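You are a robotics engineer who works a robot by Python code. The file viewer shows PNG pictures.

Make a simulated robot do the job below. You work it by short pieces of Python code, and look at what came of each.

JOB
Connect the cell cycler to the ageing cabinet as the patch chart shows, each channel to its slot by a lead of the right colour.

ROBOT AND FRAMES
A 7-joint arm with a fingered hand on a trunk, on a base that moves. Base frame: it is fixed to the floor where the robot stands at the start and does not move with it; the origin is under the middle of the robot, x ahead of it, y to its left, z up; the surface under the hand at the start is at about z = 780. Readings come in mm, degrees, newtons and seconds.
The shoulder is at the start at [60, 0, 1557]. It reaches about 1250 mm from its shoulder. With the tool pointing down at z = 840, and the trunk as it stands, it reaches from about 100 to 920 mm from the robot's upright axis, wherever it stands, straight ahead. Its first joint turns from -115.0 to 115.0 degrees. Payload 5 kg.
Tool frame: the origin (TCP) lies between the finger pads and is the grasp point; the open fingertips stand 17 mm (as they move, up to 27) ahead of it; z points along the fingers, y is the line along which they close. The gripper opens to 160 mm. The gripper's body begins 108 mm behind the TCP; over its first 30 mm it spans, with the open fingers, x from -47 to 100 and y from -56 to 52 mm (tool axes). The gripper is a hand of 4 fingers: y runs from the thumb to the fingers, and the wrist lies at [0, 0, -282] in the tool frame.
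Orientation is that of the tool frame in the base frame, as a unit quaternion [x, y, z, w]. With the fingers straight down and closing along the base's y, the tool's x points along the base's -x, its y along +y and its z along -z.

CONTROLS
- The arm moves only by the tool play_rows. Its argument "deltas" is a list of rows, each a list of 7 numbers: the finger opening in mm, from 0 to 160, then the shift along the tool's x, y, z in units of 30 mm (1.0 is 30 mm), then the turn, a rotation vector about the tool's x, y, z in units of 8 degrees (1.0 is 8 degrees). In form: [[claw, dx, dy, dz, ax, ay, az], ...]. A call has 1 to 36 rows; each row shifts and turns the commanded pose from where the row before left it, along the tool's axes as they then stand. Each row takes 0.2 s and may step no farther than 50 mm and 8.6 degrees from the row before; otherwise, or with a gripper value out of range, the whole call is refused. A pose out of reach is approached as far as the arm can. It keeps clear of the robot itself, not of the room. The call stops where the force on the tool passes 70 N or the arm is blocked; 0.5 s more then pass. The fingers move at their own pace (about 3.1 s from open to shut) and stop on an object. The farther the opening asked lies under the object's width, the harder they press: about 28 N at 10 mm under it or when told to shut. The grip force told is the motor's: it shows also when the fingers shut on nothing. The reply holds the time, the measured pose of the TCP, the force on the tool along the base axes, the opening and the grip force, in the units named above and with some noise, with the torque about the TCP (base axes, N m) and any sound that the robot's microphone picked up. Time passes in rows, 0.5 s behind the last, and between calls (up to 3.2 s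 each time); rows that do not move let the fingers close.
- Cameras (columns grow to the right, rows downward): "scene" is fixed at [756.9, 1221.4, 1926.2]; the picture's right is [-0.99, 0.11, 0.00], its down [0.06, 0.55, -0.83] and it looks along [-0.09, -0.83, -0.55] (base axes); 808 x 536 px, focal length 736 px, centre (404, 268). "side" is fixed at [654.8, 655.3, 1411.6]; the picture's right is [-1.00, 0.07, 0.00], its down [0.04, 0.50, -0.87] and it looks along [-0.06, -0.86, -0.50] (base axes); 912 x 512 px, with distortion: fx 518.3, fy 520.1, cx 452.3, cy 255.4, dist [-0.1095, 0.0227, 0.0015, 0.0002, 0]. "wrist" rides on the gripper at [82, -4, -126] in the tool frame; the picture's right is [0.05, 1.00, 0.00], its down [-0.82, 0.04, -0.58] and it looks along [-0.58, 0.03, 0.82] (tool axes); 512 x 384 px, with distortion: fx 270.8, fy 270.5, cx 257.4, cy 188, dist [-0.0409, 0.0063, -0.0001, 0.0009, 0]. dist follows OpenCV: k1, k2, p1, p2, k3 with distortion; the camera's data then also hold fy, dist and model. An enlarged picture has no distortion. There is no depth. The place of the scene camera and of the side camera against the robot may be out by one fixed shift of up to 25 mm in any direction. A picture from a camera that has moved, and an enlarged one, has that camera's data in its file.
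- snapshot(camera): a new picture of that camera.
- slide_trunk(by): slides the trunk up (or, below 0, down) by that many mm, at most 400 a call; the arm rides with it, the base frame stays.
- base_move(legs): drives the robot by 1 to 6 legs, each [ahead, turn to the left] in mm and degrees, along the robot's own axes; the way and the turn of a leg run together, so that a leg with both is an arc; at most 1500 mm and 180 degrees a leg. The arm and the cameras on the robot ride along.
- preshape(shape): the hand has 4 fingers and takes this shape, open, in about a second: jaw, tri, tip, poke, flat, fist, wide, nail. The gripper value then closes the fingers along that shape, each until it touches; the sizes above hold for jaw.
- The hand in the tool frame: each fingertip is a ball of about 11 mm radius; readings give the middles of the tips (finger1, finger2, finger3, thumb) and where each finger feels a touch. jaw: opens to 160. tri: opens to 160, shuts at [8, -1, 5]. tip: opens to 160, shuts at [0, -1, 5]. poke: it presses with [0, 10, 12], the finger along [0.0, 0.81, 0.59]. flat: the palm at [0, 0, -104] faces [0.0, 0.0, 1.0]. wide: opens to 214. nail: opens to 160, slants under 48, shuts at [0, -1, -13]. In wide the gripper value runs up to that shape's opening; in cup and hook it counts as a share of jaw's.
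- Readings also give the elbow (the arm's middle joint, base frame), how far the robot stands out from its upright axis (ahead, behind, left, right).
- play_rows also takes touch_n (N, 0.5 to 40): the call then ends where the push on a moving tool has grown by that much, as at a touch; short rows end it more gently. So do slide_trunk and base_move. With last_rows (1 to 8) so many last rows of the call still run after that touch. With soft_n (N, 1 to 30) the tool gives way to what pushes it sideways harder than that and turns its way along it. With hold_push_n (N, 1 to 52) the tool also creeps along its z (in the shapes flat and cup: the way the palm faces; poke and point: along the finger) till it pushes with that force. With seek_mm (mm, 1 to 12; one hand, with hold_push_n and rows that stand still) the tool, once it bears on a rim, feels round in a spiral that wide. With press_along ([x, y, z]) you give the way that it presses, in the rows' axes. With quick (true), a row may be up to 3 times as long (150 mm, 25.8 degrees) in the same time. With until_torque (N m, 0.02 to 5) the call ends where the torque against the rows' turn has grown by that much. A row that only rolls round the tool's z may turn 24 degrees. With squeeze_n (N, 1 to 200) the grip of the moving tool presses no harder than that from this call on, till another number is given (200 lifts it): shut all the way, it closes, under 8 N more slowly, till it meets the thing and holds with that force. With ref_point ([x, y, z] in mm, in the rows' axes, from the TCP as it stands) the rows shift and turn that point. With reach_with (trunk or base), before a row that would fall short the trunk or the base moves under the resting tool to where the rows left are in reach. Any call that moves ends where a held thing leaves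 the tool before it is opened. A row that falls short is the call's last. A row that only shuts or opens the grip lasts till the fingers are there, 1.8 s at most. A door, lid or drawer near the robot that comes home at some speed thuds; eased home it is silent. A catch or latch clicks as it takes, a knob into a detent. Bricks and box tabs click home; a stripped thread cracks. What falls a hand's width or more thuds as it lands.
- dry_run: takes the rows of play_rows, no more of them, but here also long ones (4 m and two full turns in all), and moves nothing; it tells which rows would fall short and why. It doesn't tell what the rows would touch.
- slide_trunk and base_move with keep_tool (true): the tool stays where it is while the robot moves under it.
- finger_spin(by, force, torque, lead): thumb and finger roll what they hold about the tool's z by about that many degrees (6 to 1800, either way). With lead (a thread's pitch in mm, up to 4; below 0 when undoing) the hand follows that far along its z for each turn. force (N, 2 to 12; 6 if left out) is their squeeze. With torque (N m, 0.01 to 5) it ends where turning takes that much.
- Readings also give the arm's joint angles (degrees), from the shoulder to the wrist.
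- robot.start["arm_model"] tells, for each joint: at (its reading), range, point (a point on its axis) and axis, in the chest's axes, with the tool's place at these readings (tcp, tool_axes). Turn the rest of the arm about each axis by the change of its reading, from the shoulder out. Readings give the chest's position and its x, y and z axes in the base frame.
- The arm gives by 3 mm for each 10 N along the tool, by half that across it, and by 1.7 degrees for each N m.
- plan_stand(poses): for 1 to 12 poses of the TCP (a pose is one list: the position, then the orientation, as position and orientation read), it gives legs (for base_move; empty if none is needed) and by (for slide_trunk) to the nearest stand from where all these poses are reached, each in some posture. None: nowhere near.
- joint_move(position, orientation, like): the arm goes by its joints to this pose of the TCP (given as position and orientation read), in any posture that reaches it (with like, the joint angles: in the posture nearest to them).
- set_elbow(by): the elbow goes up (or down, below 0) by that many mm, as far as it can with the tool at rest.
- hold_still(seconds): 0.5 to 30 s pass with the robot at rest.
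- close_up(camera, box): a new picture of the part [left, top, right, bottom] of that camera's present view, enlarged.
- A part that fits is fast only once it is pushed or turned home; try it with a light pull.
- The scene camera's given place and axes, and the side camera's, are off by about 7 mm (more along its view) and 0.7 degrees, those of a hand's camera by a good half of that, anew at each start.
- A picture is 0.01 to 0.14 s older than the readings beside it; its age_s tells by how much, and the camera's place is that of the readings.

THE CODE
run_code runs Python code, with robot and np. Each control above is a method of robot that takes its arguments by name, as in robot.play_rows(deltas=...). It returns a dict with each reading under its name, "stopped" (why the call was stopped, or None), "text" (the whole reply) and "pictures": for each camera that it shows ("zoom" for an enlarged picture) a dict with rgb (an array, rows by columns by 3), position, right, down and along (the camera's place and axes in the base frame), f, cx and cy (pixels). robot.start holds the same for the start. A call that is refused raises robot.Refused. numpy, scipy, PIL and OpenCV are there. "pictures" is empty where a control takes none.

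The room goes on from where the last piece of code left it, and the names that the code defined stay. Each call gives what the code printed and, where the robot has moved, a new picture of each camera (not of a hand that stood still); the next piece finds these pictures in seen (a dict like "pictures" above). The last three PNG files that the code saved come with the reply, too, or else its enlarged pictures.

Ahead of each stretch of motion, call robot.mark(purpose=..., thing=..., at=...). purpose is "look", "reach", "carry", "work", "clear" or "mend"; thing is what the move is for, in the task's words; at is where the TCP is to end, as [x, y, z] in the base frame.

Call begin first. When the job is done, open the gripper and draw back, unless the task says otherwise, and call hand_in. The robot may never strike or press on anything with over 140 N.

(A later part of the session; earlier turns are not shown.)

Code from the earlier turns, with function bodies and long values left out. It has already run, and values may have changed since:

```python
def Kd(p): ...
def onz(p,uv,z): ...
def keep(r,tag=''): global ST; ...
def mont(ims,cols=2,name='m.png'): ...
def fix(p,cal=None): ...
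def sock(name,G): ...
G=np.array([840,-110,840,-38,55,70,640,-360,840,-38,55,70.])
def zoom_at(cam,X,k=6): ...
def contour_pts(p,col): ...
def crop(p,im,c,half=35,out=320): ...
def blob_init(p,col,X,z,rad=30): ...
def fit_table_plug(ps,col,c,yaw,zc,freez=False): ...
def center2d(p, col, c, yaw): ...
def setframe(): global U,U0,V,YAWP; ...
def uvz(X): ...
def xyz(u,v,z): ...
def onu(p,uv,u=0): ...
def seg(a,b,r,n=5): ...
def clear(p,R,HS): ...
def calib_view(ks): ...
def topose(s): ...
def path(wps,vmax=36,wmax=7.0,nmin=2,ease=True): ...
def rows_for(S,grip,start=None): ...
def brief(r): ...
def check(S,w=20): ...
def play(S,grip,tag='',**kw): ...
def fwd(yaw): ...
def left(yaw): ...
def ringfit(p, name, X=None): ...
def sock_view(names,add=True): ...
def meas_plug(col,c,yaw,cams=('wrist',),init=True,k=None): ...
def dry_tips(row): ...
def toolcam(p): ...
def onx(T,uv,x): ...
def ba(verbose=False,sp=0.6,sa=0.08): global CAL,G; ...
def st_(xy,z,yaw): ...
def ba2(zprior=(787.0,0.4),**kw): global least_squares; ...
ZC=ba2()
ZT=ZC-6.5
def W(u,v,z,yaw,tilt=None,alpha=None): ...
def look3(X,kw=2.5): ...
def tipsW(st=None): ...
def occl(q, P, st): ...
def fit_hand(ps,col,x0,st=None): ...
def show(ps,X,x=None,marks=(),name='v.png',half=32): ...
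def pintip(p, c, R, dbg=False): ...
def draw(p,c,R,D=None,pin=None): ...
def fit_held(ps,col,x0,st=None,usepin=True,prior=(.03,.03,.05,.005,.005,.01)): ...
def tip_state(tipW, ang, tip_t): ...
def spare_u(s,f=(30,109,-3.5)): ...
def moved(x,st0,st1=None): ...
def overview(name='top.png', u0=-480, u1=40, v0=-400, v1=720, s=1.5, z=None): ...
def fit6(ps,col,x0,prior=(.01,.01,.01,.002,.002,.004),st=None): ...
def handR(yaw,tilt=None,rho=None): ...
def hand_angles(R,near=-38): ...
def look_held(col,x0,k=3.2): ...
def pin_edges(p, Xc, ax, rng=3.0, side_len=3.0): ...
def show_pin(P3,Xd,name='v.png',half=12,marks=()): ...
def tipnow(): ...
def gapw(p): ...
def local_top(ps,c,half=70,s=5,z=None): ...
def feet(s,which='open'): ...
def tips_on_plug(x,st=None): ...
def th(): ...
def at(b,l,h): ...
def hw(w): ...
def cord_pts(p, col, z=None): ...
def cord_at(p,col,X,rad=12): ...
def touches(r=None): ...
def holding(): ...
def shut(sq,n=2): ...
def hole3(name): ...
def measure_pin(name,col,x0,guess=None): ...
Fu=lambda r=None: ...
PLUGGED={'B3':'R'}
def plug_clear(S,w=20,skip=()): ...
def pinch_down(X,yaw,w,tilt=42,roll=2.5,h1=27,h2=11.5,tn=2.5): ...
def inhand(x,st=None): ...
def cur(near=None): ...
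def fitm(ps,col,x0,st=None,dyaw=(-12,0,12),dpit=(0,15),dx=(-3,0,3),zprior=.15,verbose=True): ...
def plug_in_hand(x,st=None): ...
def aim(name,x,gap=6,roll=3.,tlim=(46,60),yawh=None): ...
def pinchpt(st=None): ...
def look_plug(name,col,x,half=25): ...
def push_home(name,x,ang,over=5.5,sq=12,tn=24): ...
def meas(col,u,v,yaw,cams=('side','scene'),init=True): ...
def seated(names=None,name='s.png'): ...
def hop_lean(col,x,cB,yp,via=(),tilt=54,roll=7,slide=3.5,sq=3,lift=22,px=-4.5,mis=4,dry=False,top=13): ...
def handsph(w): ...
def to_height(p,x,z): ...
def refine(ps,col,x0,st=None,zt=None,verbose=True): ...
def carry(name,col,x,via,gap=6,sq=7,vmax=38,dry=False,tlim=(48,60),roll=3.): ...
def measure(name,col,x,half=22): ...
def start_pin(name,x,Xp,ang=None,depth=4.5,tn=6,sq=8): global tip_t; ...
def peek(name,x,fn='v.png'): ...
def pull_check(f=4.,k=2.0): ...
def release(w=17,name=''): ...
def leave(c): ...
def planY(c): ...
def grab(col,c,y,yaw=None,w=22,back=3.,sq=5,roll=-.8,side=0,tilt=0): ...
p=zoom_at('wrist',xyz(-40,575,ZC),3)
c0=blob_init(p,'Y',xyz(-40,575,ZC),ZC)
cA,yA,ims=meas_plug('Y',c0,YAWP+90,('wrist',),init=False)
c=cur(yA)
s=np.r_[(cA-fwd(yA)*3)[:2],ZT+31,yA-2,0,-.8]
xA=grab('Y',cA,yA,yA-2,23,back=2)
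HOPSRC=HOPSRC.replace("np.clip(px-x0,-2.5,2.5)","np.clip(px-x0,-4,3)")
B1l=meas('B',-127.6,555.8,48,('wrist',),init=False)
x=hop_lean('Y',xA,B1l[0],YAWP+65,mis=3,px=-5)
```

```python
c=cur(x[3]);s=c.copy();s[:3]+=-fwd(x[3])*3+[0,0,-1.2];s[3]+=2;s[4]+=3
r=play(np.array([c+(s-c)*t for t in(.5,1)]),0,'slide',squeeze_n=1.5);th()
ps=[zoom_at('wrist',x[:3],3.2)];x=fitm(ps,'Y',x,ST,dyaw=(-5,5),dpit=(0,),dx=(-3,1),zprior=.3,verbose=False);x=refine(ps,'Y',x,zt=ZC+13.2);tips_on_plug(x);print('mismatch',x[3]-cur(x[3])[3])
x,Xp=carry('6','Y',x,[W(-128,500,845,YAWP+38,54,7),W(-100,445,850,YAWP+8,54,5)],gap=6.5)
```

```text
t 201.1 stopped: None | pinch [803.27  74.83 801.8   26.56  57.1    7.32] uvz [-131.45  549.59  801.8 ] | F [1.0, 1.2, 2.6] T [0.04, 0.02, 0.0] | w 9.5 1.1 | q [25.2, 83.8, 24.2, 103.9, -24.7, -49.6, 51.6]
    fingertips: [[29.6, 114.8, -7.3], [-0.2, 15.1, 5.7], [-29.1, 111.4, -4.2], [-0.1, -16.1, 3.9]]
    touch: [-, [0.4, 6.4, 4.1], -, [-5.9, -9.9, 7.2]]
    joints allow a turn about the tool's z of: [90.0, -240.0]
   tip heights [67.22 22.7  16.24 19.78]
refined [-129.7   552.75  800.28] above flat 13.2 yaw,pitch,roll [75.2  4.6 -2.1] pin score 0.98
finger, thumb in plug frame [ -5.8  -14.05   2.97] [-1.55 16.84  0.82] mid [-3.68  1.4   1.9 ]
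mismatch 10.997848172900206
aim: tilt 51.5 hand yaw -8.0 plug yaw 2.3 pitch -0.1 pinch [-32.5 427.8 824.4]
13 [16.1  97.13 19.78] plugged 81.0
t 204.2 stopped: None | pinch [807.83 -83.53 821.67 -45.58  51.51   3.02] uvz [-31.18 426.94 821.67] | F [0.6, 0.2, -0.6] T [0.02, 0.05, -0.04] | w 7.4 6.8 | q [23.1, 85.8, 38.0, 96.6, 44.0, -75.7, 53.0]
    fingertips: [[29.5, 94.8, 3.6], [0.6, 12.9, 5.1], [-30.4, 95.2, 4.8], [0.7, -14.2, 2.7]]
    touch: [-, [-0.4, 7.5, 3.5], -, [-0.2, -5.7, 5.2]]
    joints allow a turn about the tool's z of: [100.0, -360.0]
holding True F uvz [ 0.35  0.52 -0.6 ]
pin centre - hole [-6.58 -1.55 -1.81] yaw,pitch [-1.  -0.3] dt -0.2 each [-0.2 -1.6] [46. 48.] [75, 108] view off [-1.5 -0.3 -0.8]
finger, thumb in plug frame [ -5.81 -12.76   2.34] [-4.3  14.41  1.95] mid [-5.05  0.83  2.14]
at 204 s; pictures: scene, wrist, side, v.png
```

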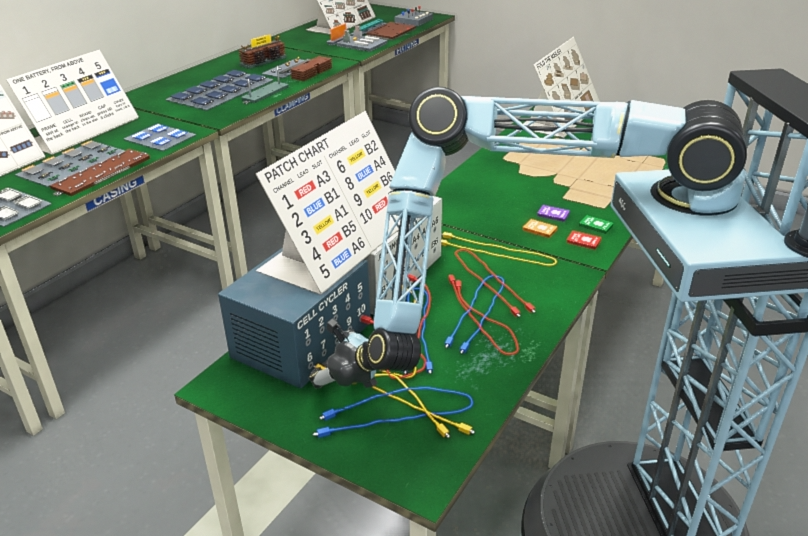

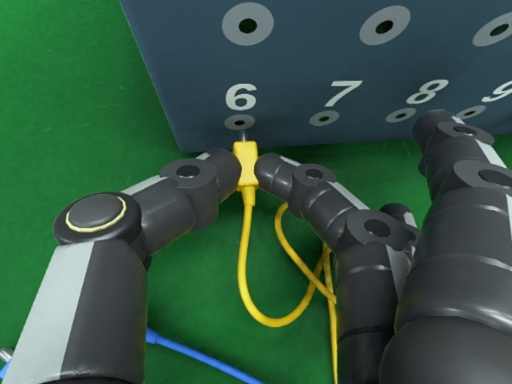

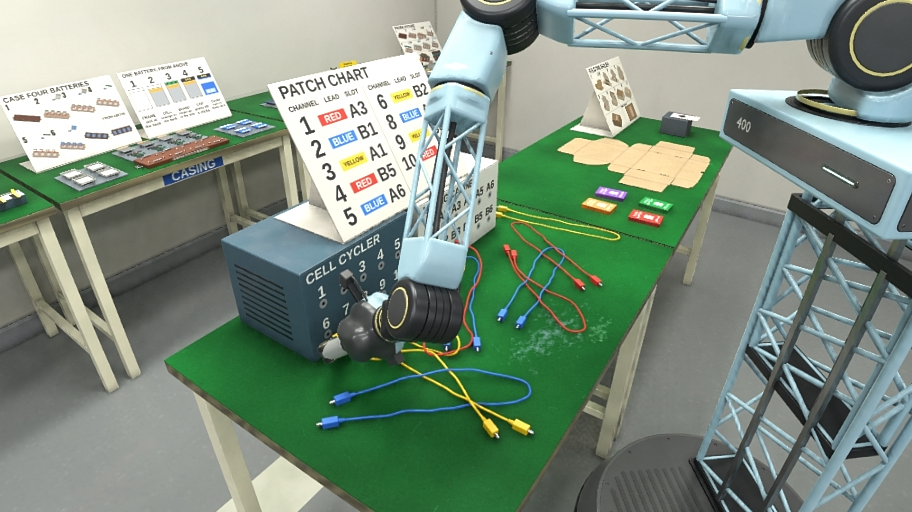

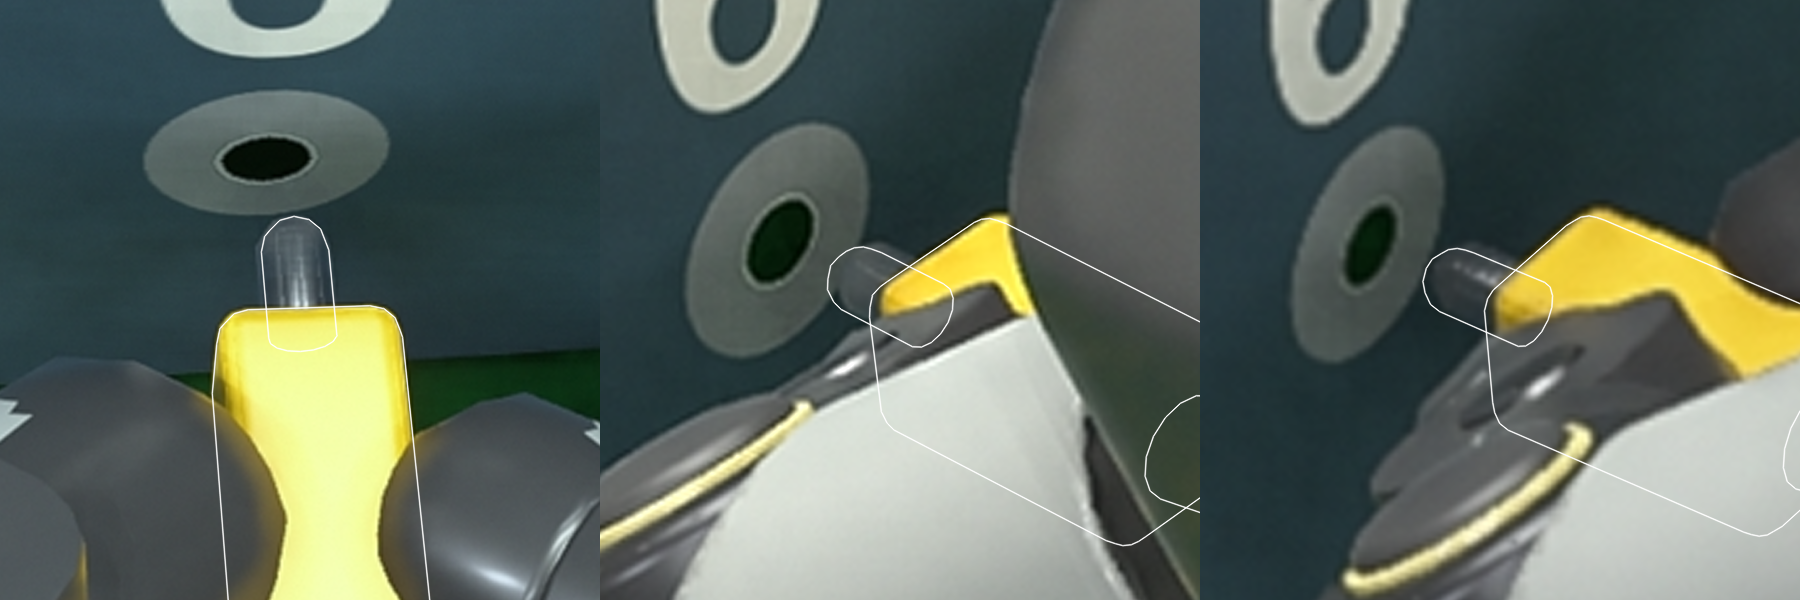

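```python
d=np.array([0,0,.5])-U*.2;x[:3]+=d;Xp=Xp+d
x=start_pin('6',x,Xp,[YAWP-6.5,52,3]);peek('6',x)
```

```text
t 205.0 stopped: None | pinch [810.93 -83.26 823.69 -44.12  51.86   2.73] uvz [-28.89 429.05 823.69] | F [0.9, 0.0, -0.2] T [-0.02, -0.03, -0.03] | w 7.4 6.8 | q [23.3, 85.6, 37.5, 97.1, 42.5, -75.1, 53.2]
    fingertips: [[29.5, 94.8, 3.6], [0.6, 12.9, 5.1], [-30.4, 95.2, 4.8], [0.7, -14.2, 2.7]]
    touch: [-, [-0.3, 7.1, 2.9], -, [0.4, -6.8, 5.3]]
    joints allow a turn about the tool's z of: [100.0, -360.0]
tip-hole [-1.88  1.21  0.88]
t 206.5 stopped: None | pinch [813.62 -87.29 823.62 -44.24  52.18   3.1 ] uvz [-24.29 427.5  823.62] | F [-2.5, 2.3, -0.7] T [0.0, -0.01, 0.02] | w 6.9 8.5 | q [23.2, 85.7, 37.2, 96.5, 42.6, -74.9, 52.7]
    fingertips: [[29.5, 94.8, 3.6], [-0.2, 11.8, 5.3], [-29.6, 94.3, 5.0], [0.7, -14.2, 2.7]]
    touch: [-, [-0.1, 7.5, 5.1], -, [0.2, -5.6, 6.2]]
    joints allow a turn about the tool's z of: [100.0, -360.0]
F uvz [-3.38  0.3  -0.7 ] tip-hole (rigid) [ 2.72 -0.39  0.93] spare u -7.3
at 207 s; pictures: scene, wrist, side, v.png
```

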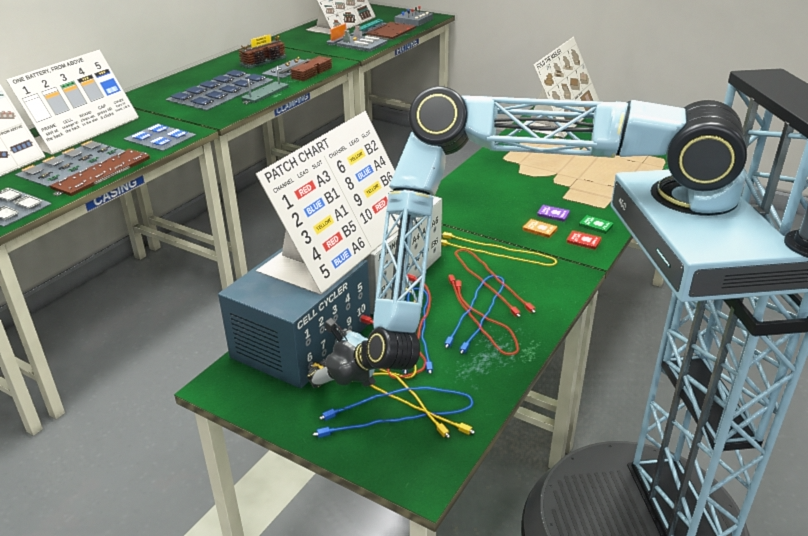

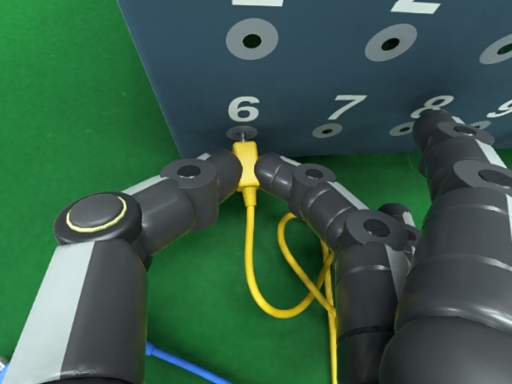

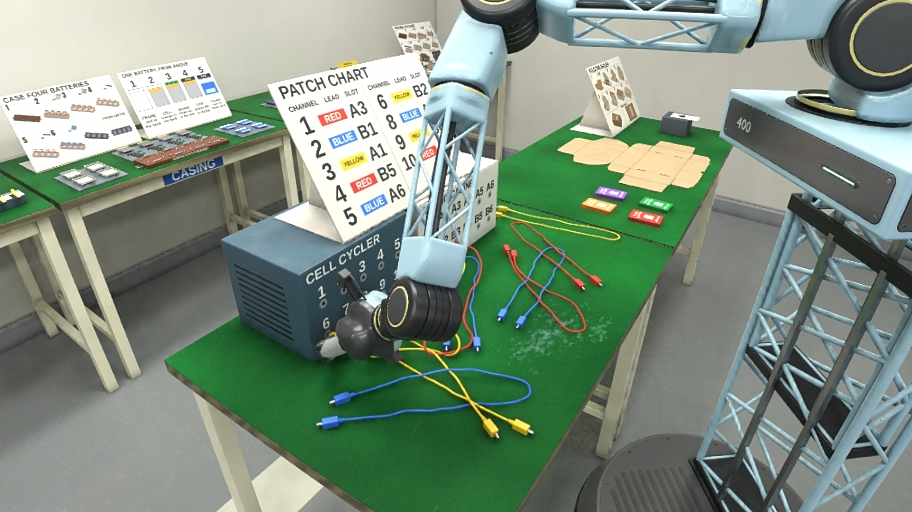

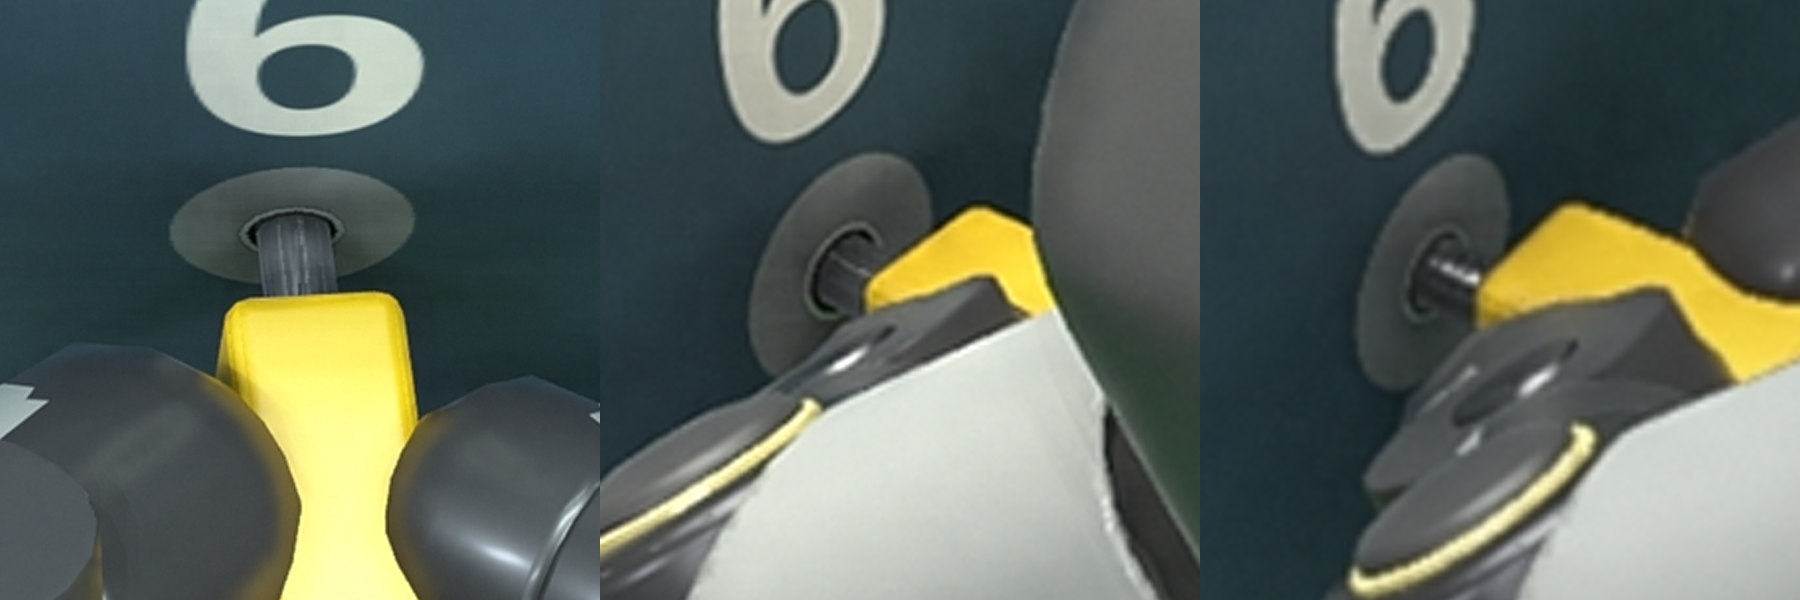

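```python
def gap_of(name,col,fn='v.png'):
    # plug face to panel, from the hand camera: plug and ring are in the same picture
    H=sock(name,G);p=zoom_at('wrist',H-10*U,3.6);q=fix(p);x0=np.r_[H-13.5*U,YAWP,0,0]
    P=contour_pts(p,col);P=P[~occl(q,P,ST)]
    ps=[p,zoom_at('side',H),zoom_at('scene',H)];show(ps,H-8*U,None,name=fn,half=22)
def finish(name,col,x,ang,over=6.5,sq=11):
    r=push_home(name,x,ang,over=over,sq=sq);snap='snap' in r['text'];F=Fu()
    if not snap or F[0]>-8:
        c=cur();s=c.copy();s[:3]+=U*2.5+V*np.clip(F[1]*.6,-2,2)+np.array([0,0,np.clip(F[2]*.9,-2.5,2.5)])
        r=play(np.array([c+(s-c)*.6,s]),0,'push',squeeze_n=sq);print('F uvz',Fu());snap=snap or 'snap' in r['text']
    gap_of(name,col,'m.png')
    if snap:
        f=pull_check(4.2,1.7);gap_of(name,col)
        if f>1.5: PLUGGED[name]=col
    return snap
finish('6','Y',x,[YAWP-5.2,54,3])
```

```text
side [0.   0.18 0.08] go 12.4
t 207.9 stopped: None | pinch [820.65 -91.18 822.83 -43.19  53.71   2.86] uvz [-16.35 428.71 822.83] | F [-8.4, 8.1, -0.1] T [-0.06, 0.02, -0.29] | w 8.1 10.6 | q [23.0, 85.8, 36.3, 96.0, 40.6, -74.8, 53.3]
    fingertips: [[30.0, 95.7, 4.2], [-0.4, 12.9, 5.1], [-29.6, 94.3, 5.0], [-0.1, -13.0, 3.4]]
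    touch: [[36.0, 95.1, 10.3], [0.4, 8.0, 4.0], -, [0.1, -5.1, 3.9]]
    joints allow a turn about the tool's z of: [100.0, -360.0]
    heard: snap
F uvz [-11.6    1.29  -0.1 ]
t 208.6 stopped: None | pinch [818.39 -91.37 823.15 -42.84  54.05   2.78] uvz [-18.03 427.17 823.15] | F [2.0, 0.7, 0.6] T [-0.05, 0.0, -0.1] | w 7.8 10.8 | q [22.9, 85.8, 36.2, 96.4, 40.1, -75.1, 53.7]
    fingertips: [[29.9, 95.1, 4.3], [-0.4, 12.9, 5.1], [-29.6, 94.3, 5.0], [-0.1, -13.0, 3.4]]
    touch: [[35.3, 95.2, 11.7], [-0.2, 6.4, 4.2], -, [0.0, -6.0, 4.1]]
    joints allow a turn about the tool's z of: [100.0, -360.0]
pull 9.3 F uvz [1.16 1.78 0.6 ] hand moved [-1.7 -1.5  0.3] k 1.37
at 209 s; pictures: scene, wrist, side, m.png, v.png
```

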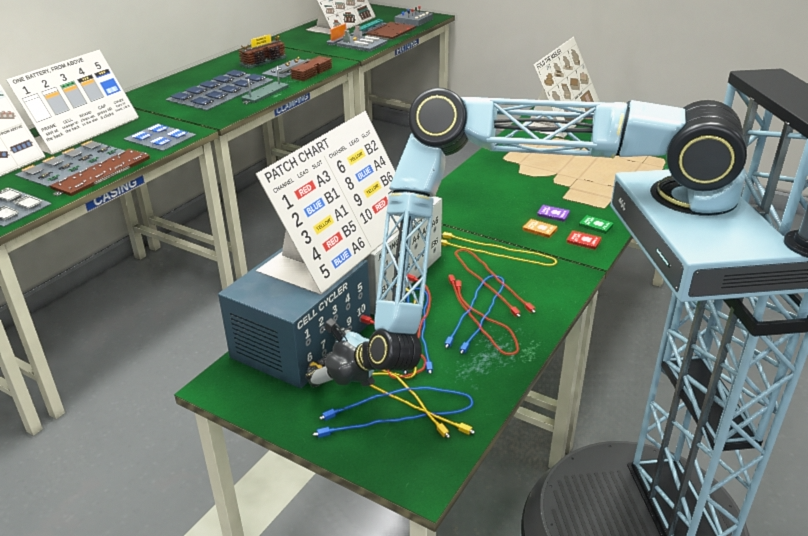

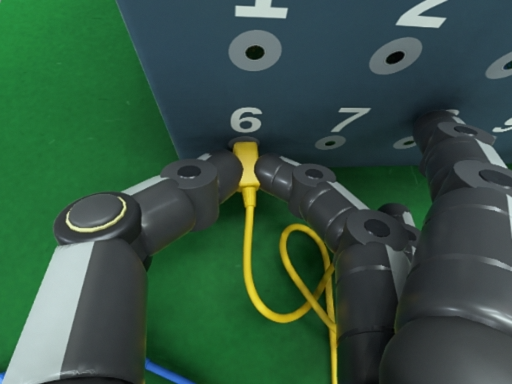

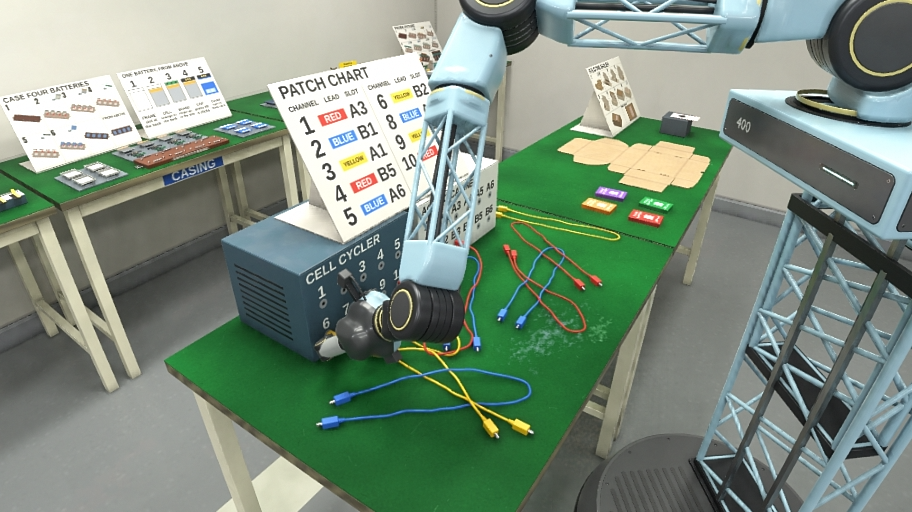

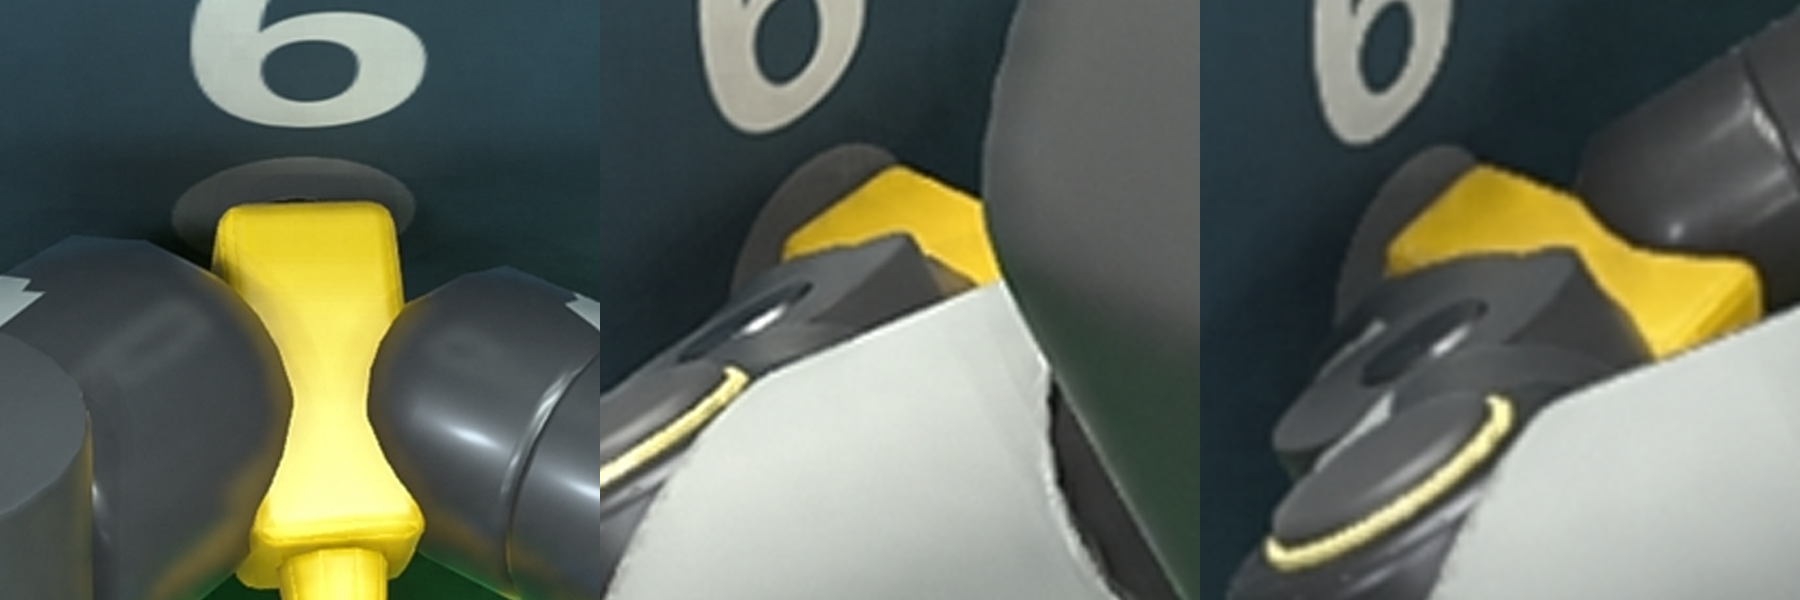

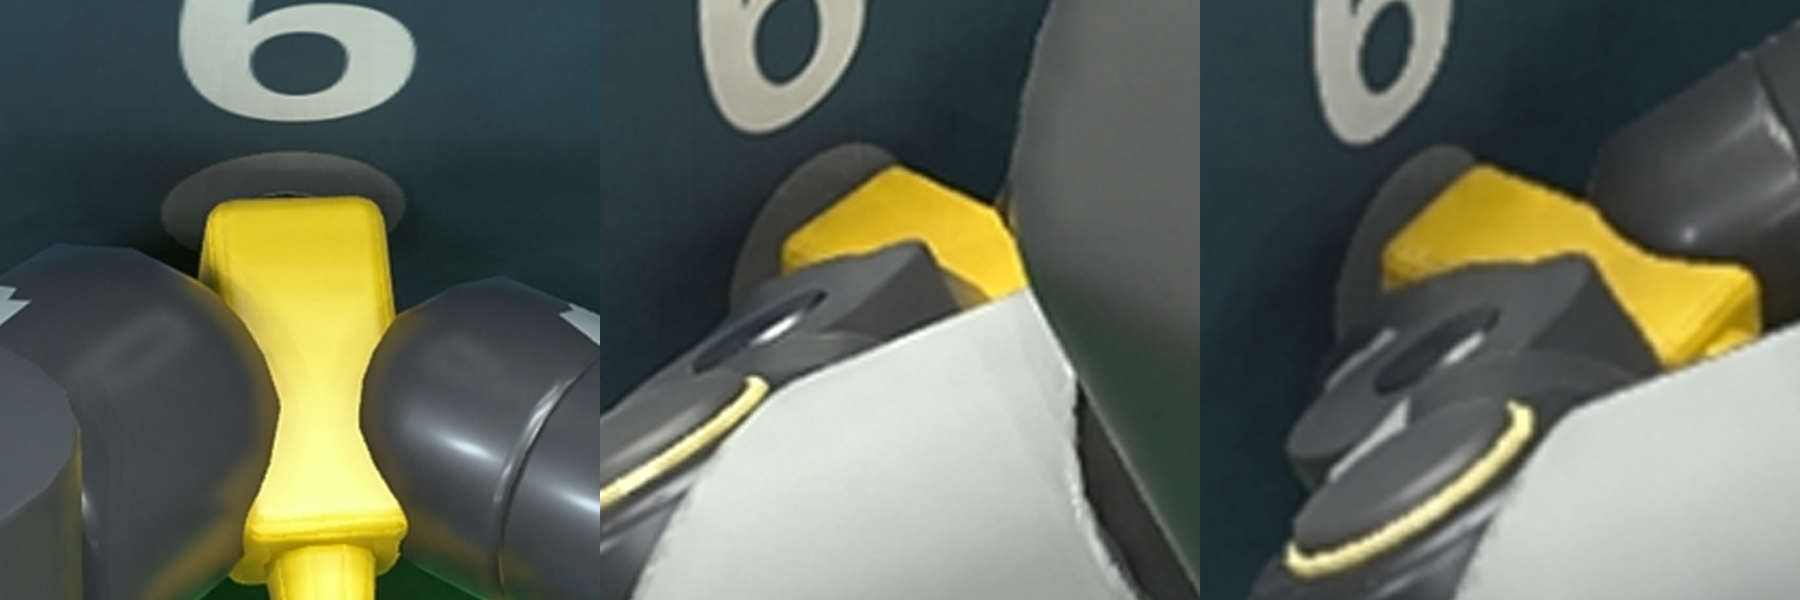

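```python
def net_push():
    return -Fu()[0]-max(0,-ST['ft_torque'][2]-.03)/.095
c=cur();s=c.copy();s[:3]+=U*11.5+V*.3;s[3]-=1.2
r=play(np.array([c+(s-c)*t for t in(.4,.75,1)]),0,'push',touch_n=22,squeeze_n=11);print('F uvz',Fu(),'net',net_push());gap_of('6','Y','m.png')
f=pull_check(4.5,1.45);gap_of('6','Y')
```

```text
t 209.5 stopped: None | pinch [821.41 -91.22 823.12 -43.83  53.67   2.99] uvz [-15.73 429.14 823.12] | F [-12.3, 9.3, -0.9] T [0.07, 0.03, -0.16] | w 8.2 11.2 | q [22.7, 85.9, 36.4, 95.4, 41.4, -74.9, 53.2]
    fingertips: [[30.1, 95.8, 4.4], [-0.4, 12.9, 5.1], [-29.6, 94.3, 5.0], [-0.2, -12.8, 2.0]]
    touch: [[35.5, 94.8, 10.8], [-0.4, 8.3, 3.8], -, [2.8, -8.2, 8.1]]
    joints allow a turn about the tool's z of: [100.0, -360.0]
F uvz [-15.42  -0.14  -0.9 ] net 14.051046147113862
t 210.2 stopped: None | pinch [818.44 -92.33 822.36 -43.84  54.14   2.8 ] uvz [-17.4  426.45 822.36] | F [5.5, -1.5, 0.5] T [0.0, -0.05, 0.07] | w 4.9 10.4 | q [22.6, 85.9, 36.3, 96.1, 40.9, -75.7, 53.9]
    fingertips: [[30.7, 95.3, 3.9], [-0.2, 12.2, 6.1], [-29.6, 94.3, 5.0], [0.1, -14.0, 3.9]]
    touch: [-, [0.0, 5.7, 4.9], -, [-0.3, -7.5, 4.9]]
    joints allow a turn about the tool's z of: [100.0, -360.0]
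pull 13.7 F uvz [5.27 2.17 0.5 ] hand moved [-1.7 -2.7 -0.8] k 1.51
at 210 s; pictures: scene, wrist, side, m.png, v.png
```

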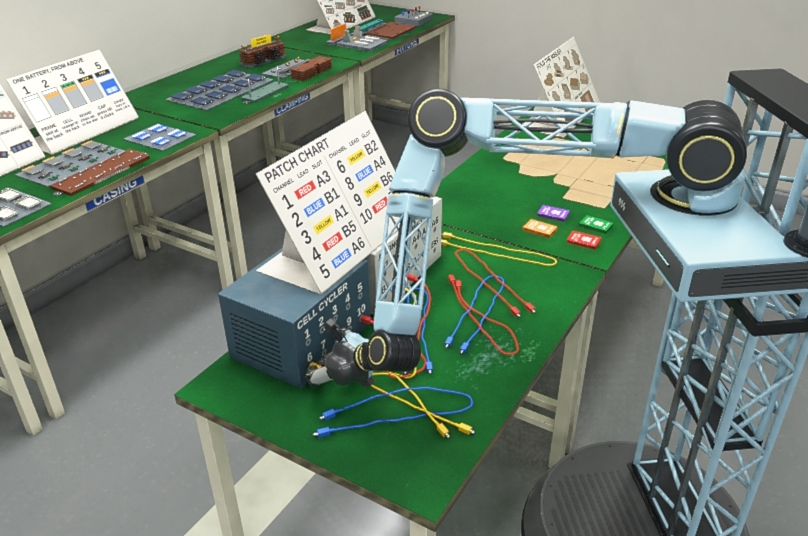

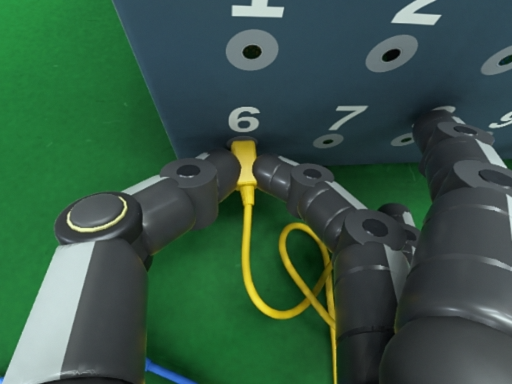

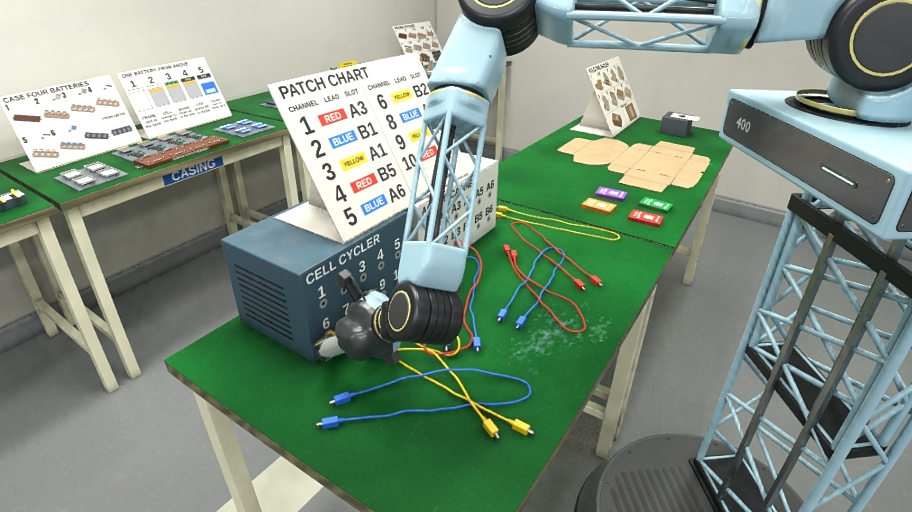

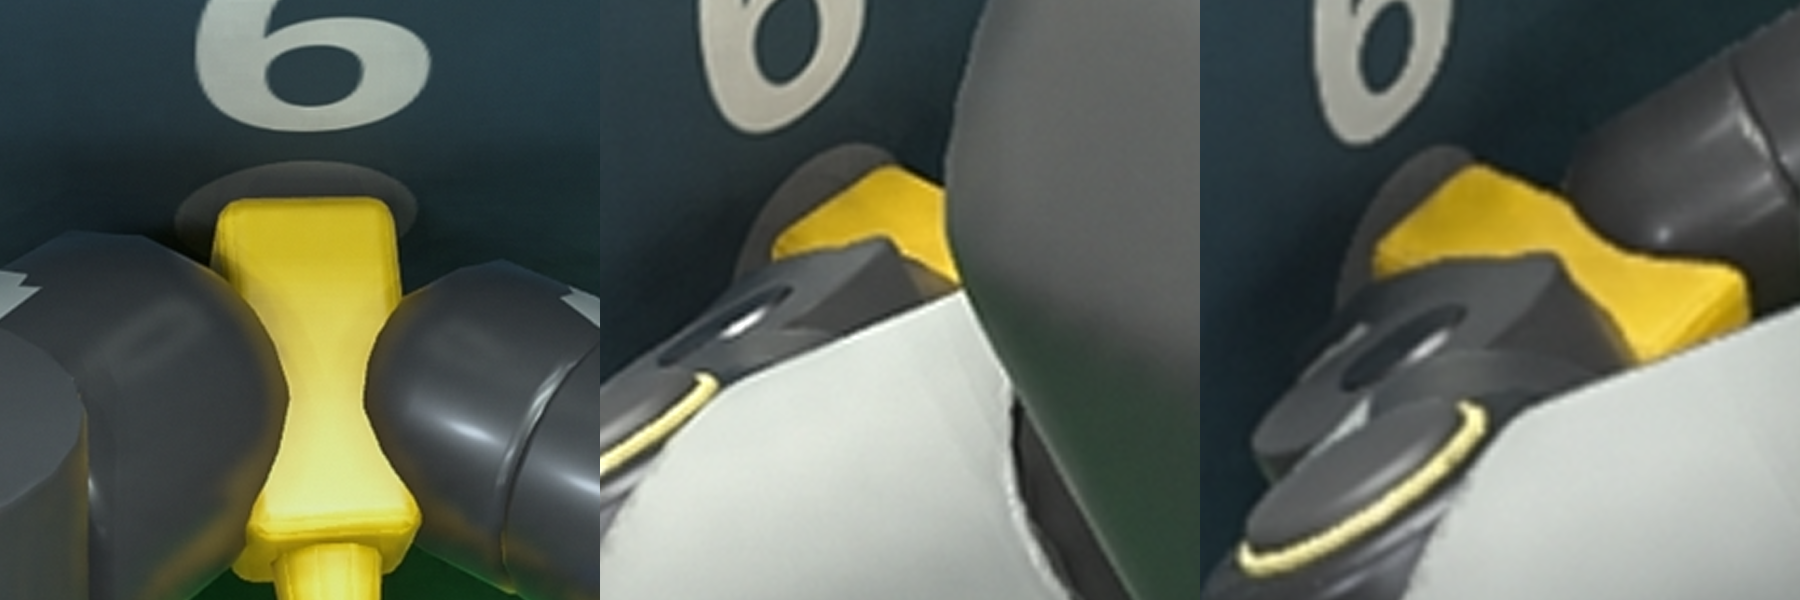

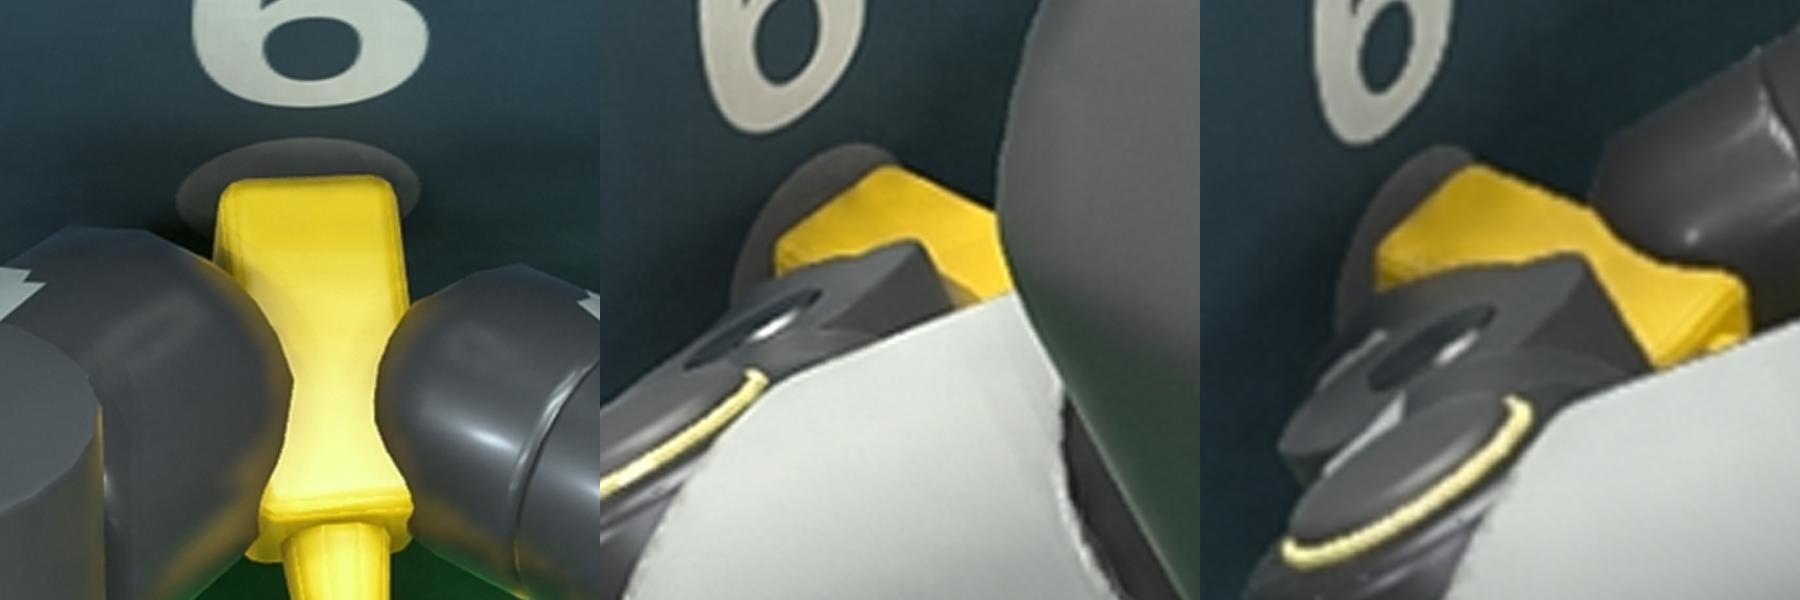

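```python
PLUGGED['6']='Y'
overview(u0=-460,u1=120,v0=-460,v1=640)
p=zoom_at('side',xyz(0,-290,ZC),6);q=zoom_at('scene',xyz(0,-290,ZC),6);mont([p['rgb'],q['rgb']],2,'m.png')
```

```text
at 210 s; pictures: top.png, m.png
```

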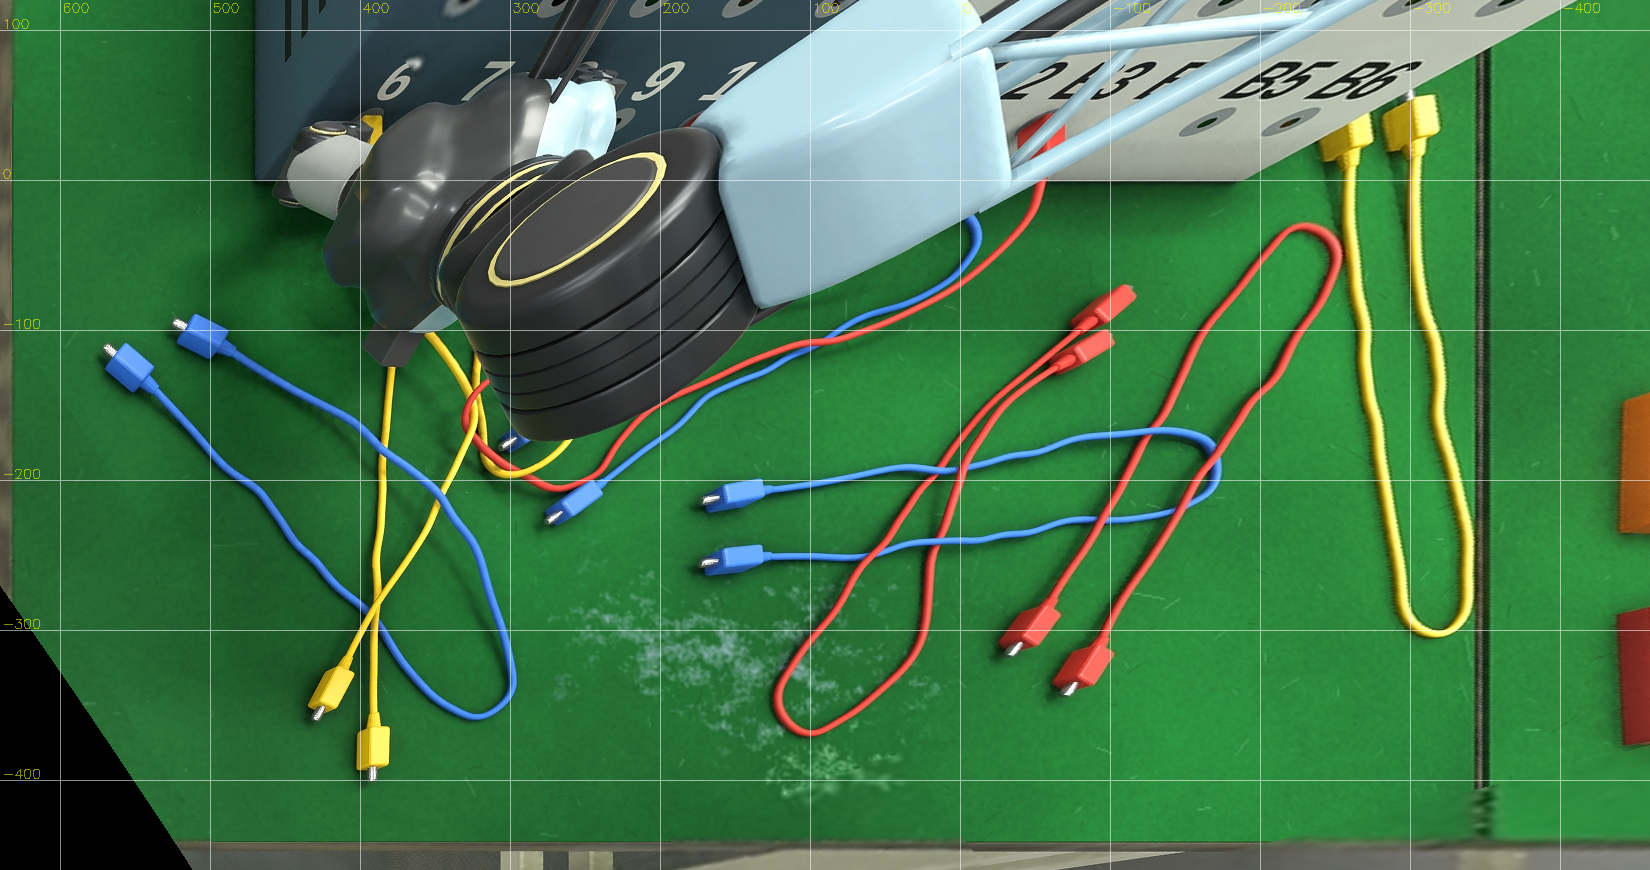

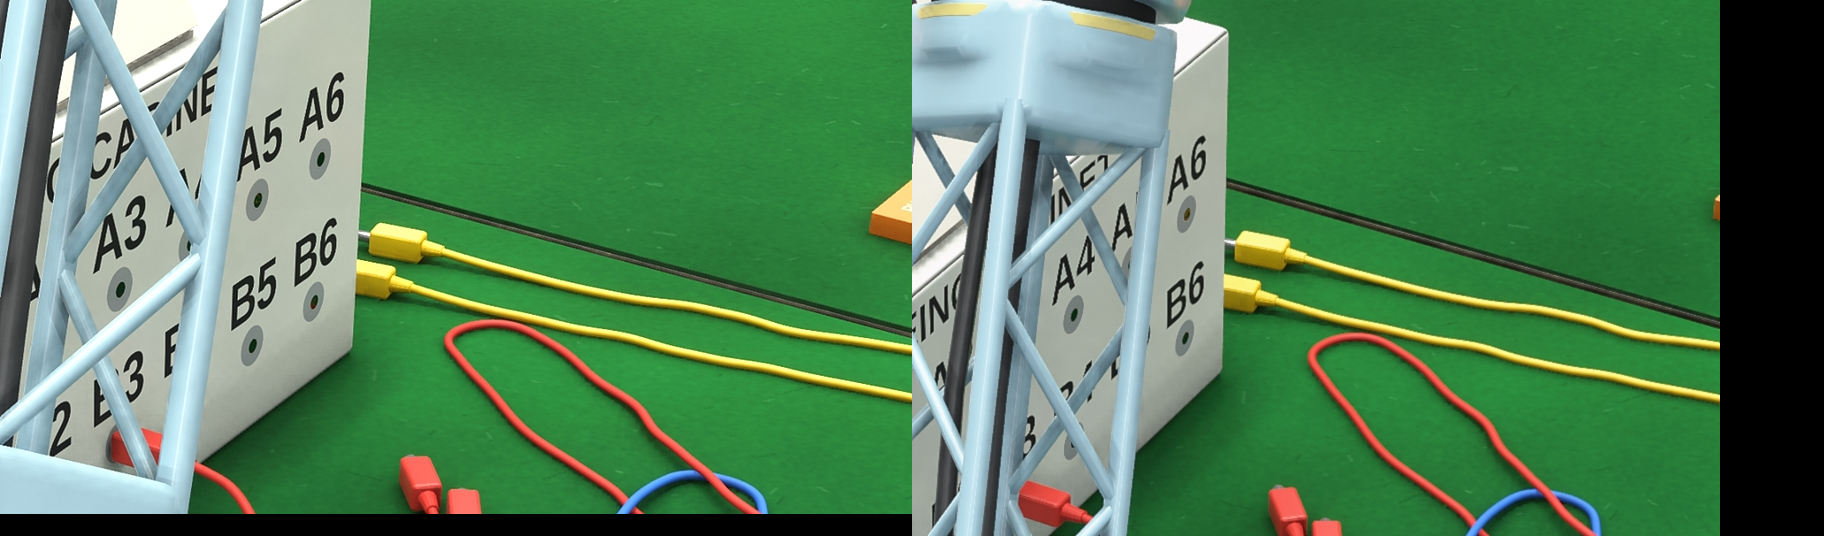

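```python
Y3r=meas('Y',36,-297,2);Y3l=meas('Y',26,-255,0,init=False)
R2a=meas('R',-85,-100,-50);R2b=meas('R',-113,-85,-55)
mont(Y3r[2]+Y3l[2]+R2a[2]+R2b[2],4,'m.png')
q=fix(p);X=onz(q,np.array([351.,350.]),ZT)[0];print('corner',uvz(X))
a=uvz(Y3l[0])
for psi in (0,10,20,30):
    print(psi,[round(check([W(a[0]-6,a[1]-2,ZT+24,YAWP+psi,t,ro)],12)[0]) for t,ro in((0,-6),(10,-5),(20,-3),(30,0),(40,3),(54,7))])
```

```text
plug [ 419.51 -695.96  787.08] -27.7 res 0.13 uvz [  35.07 -295.19  787.08]
   rel yaw 10.0
plug [ 432.09 -653.17  787.08] -27.8 res 0.11 uvz [  18.92 -253.62  787.08]
   rel yaw 9.9
plug [ 445.95 -458.94  787.08] -87.2 res 0.14 uvz [-88.66 -91.32 787.08]
   rel yaw -49.6
plug [ 432.67 -430.17  787.08] -97.0 res 0.11 uvz [-116.74  -76.63  787.08]
   rel yaw -59.4
corner [   2.35 -193.13  780.58]
0 [-4, -5, -4, 2, 8, 12]
10 [-3, -1, 5, 13, 17, 21]
20 [0, 7, 15, 22, 25, 28]
30 [7, 16, 25, 29, 32, 34]
at 210 s; pictures: m.png
```

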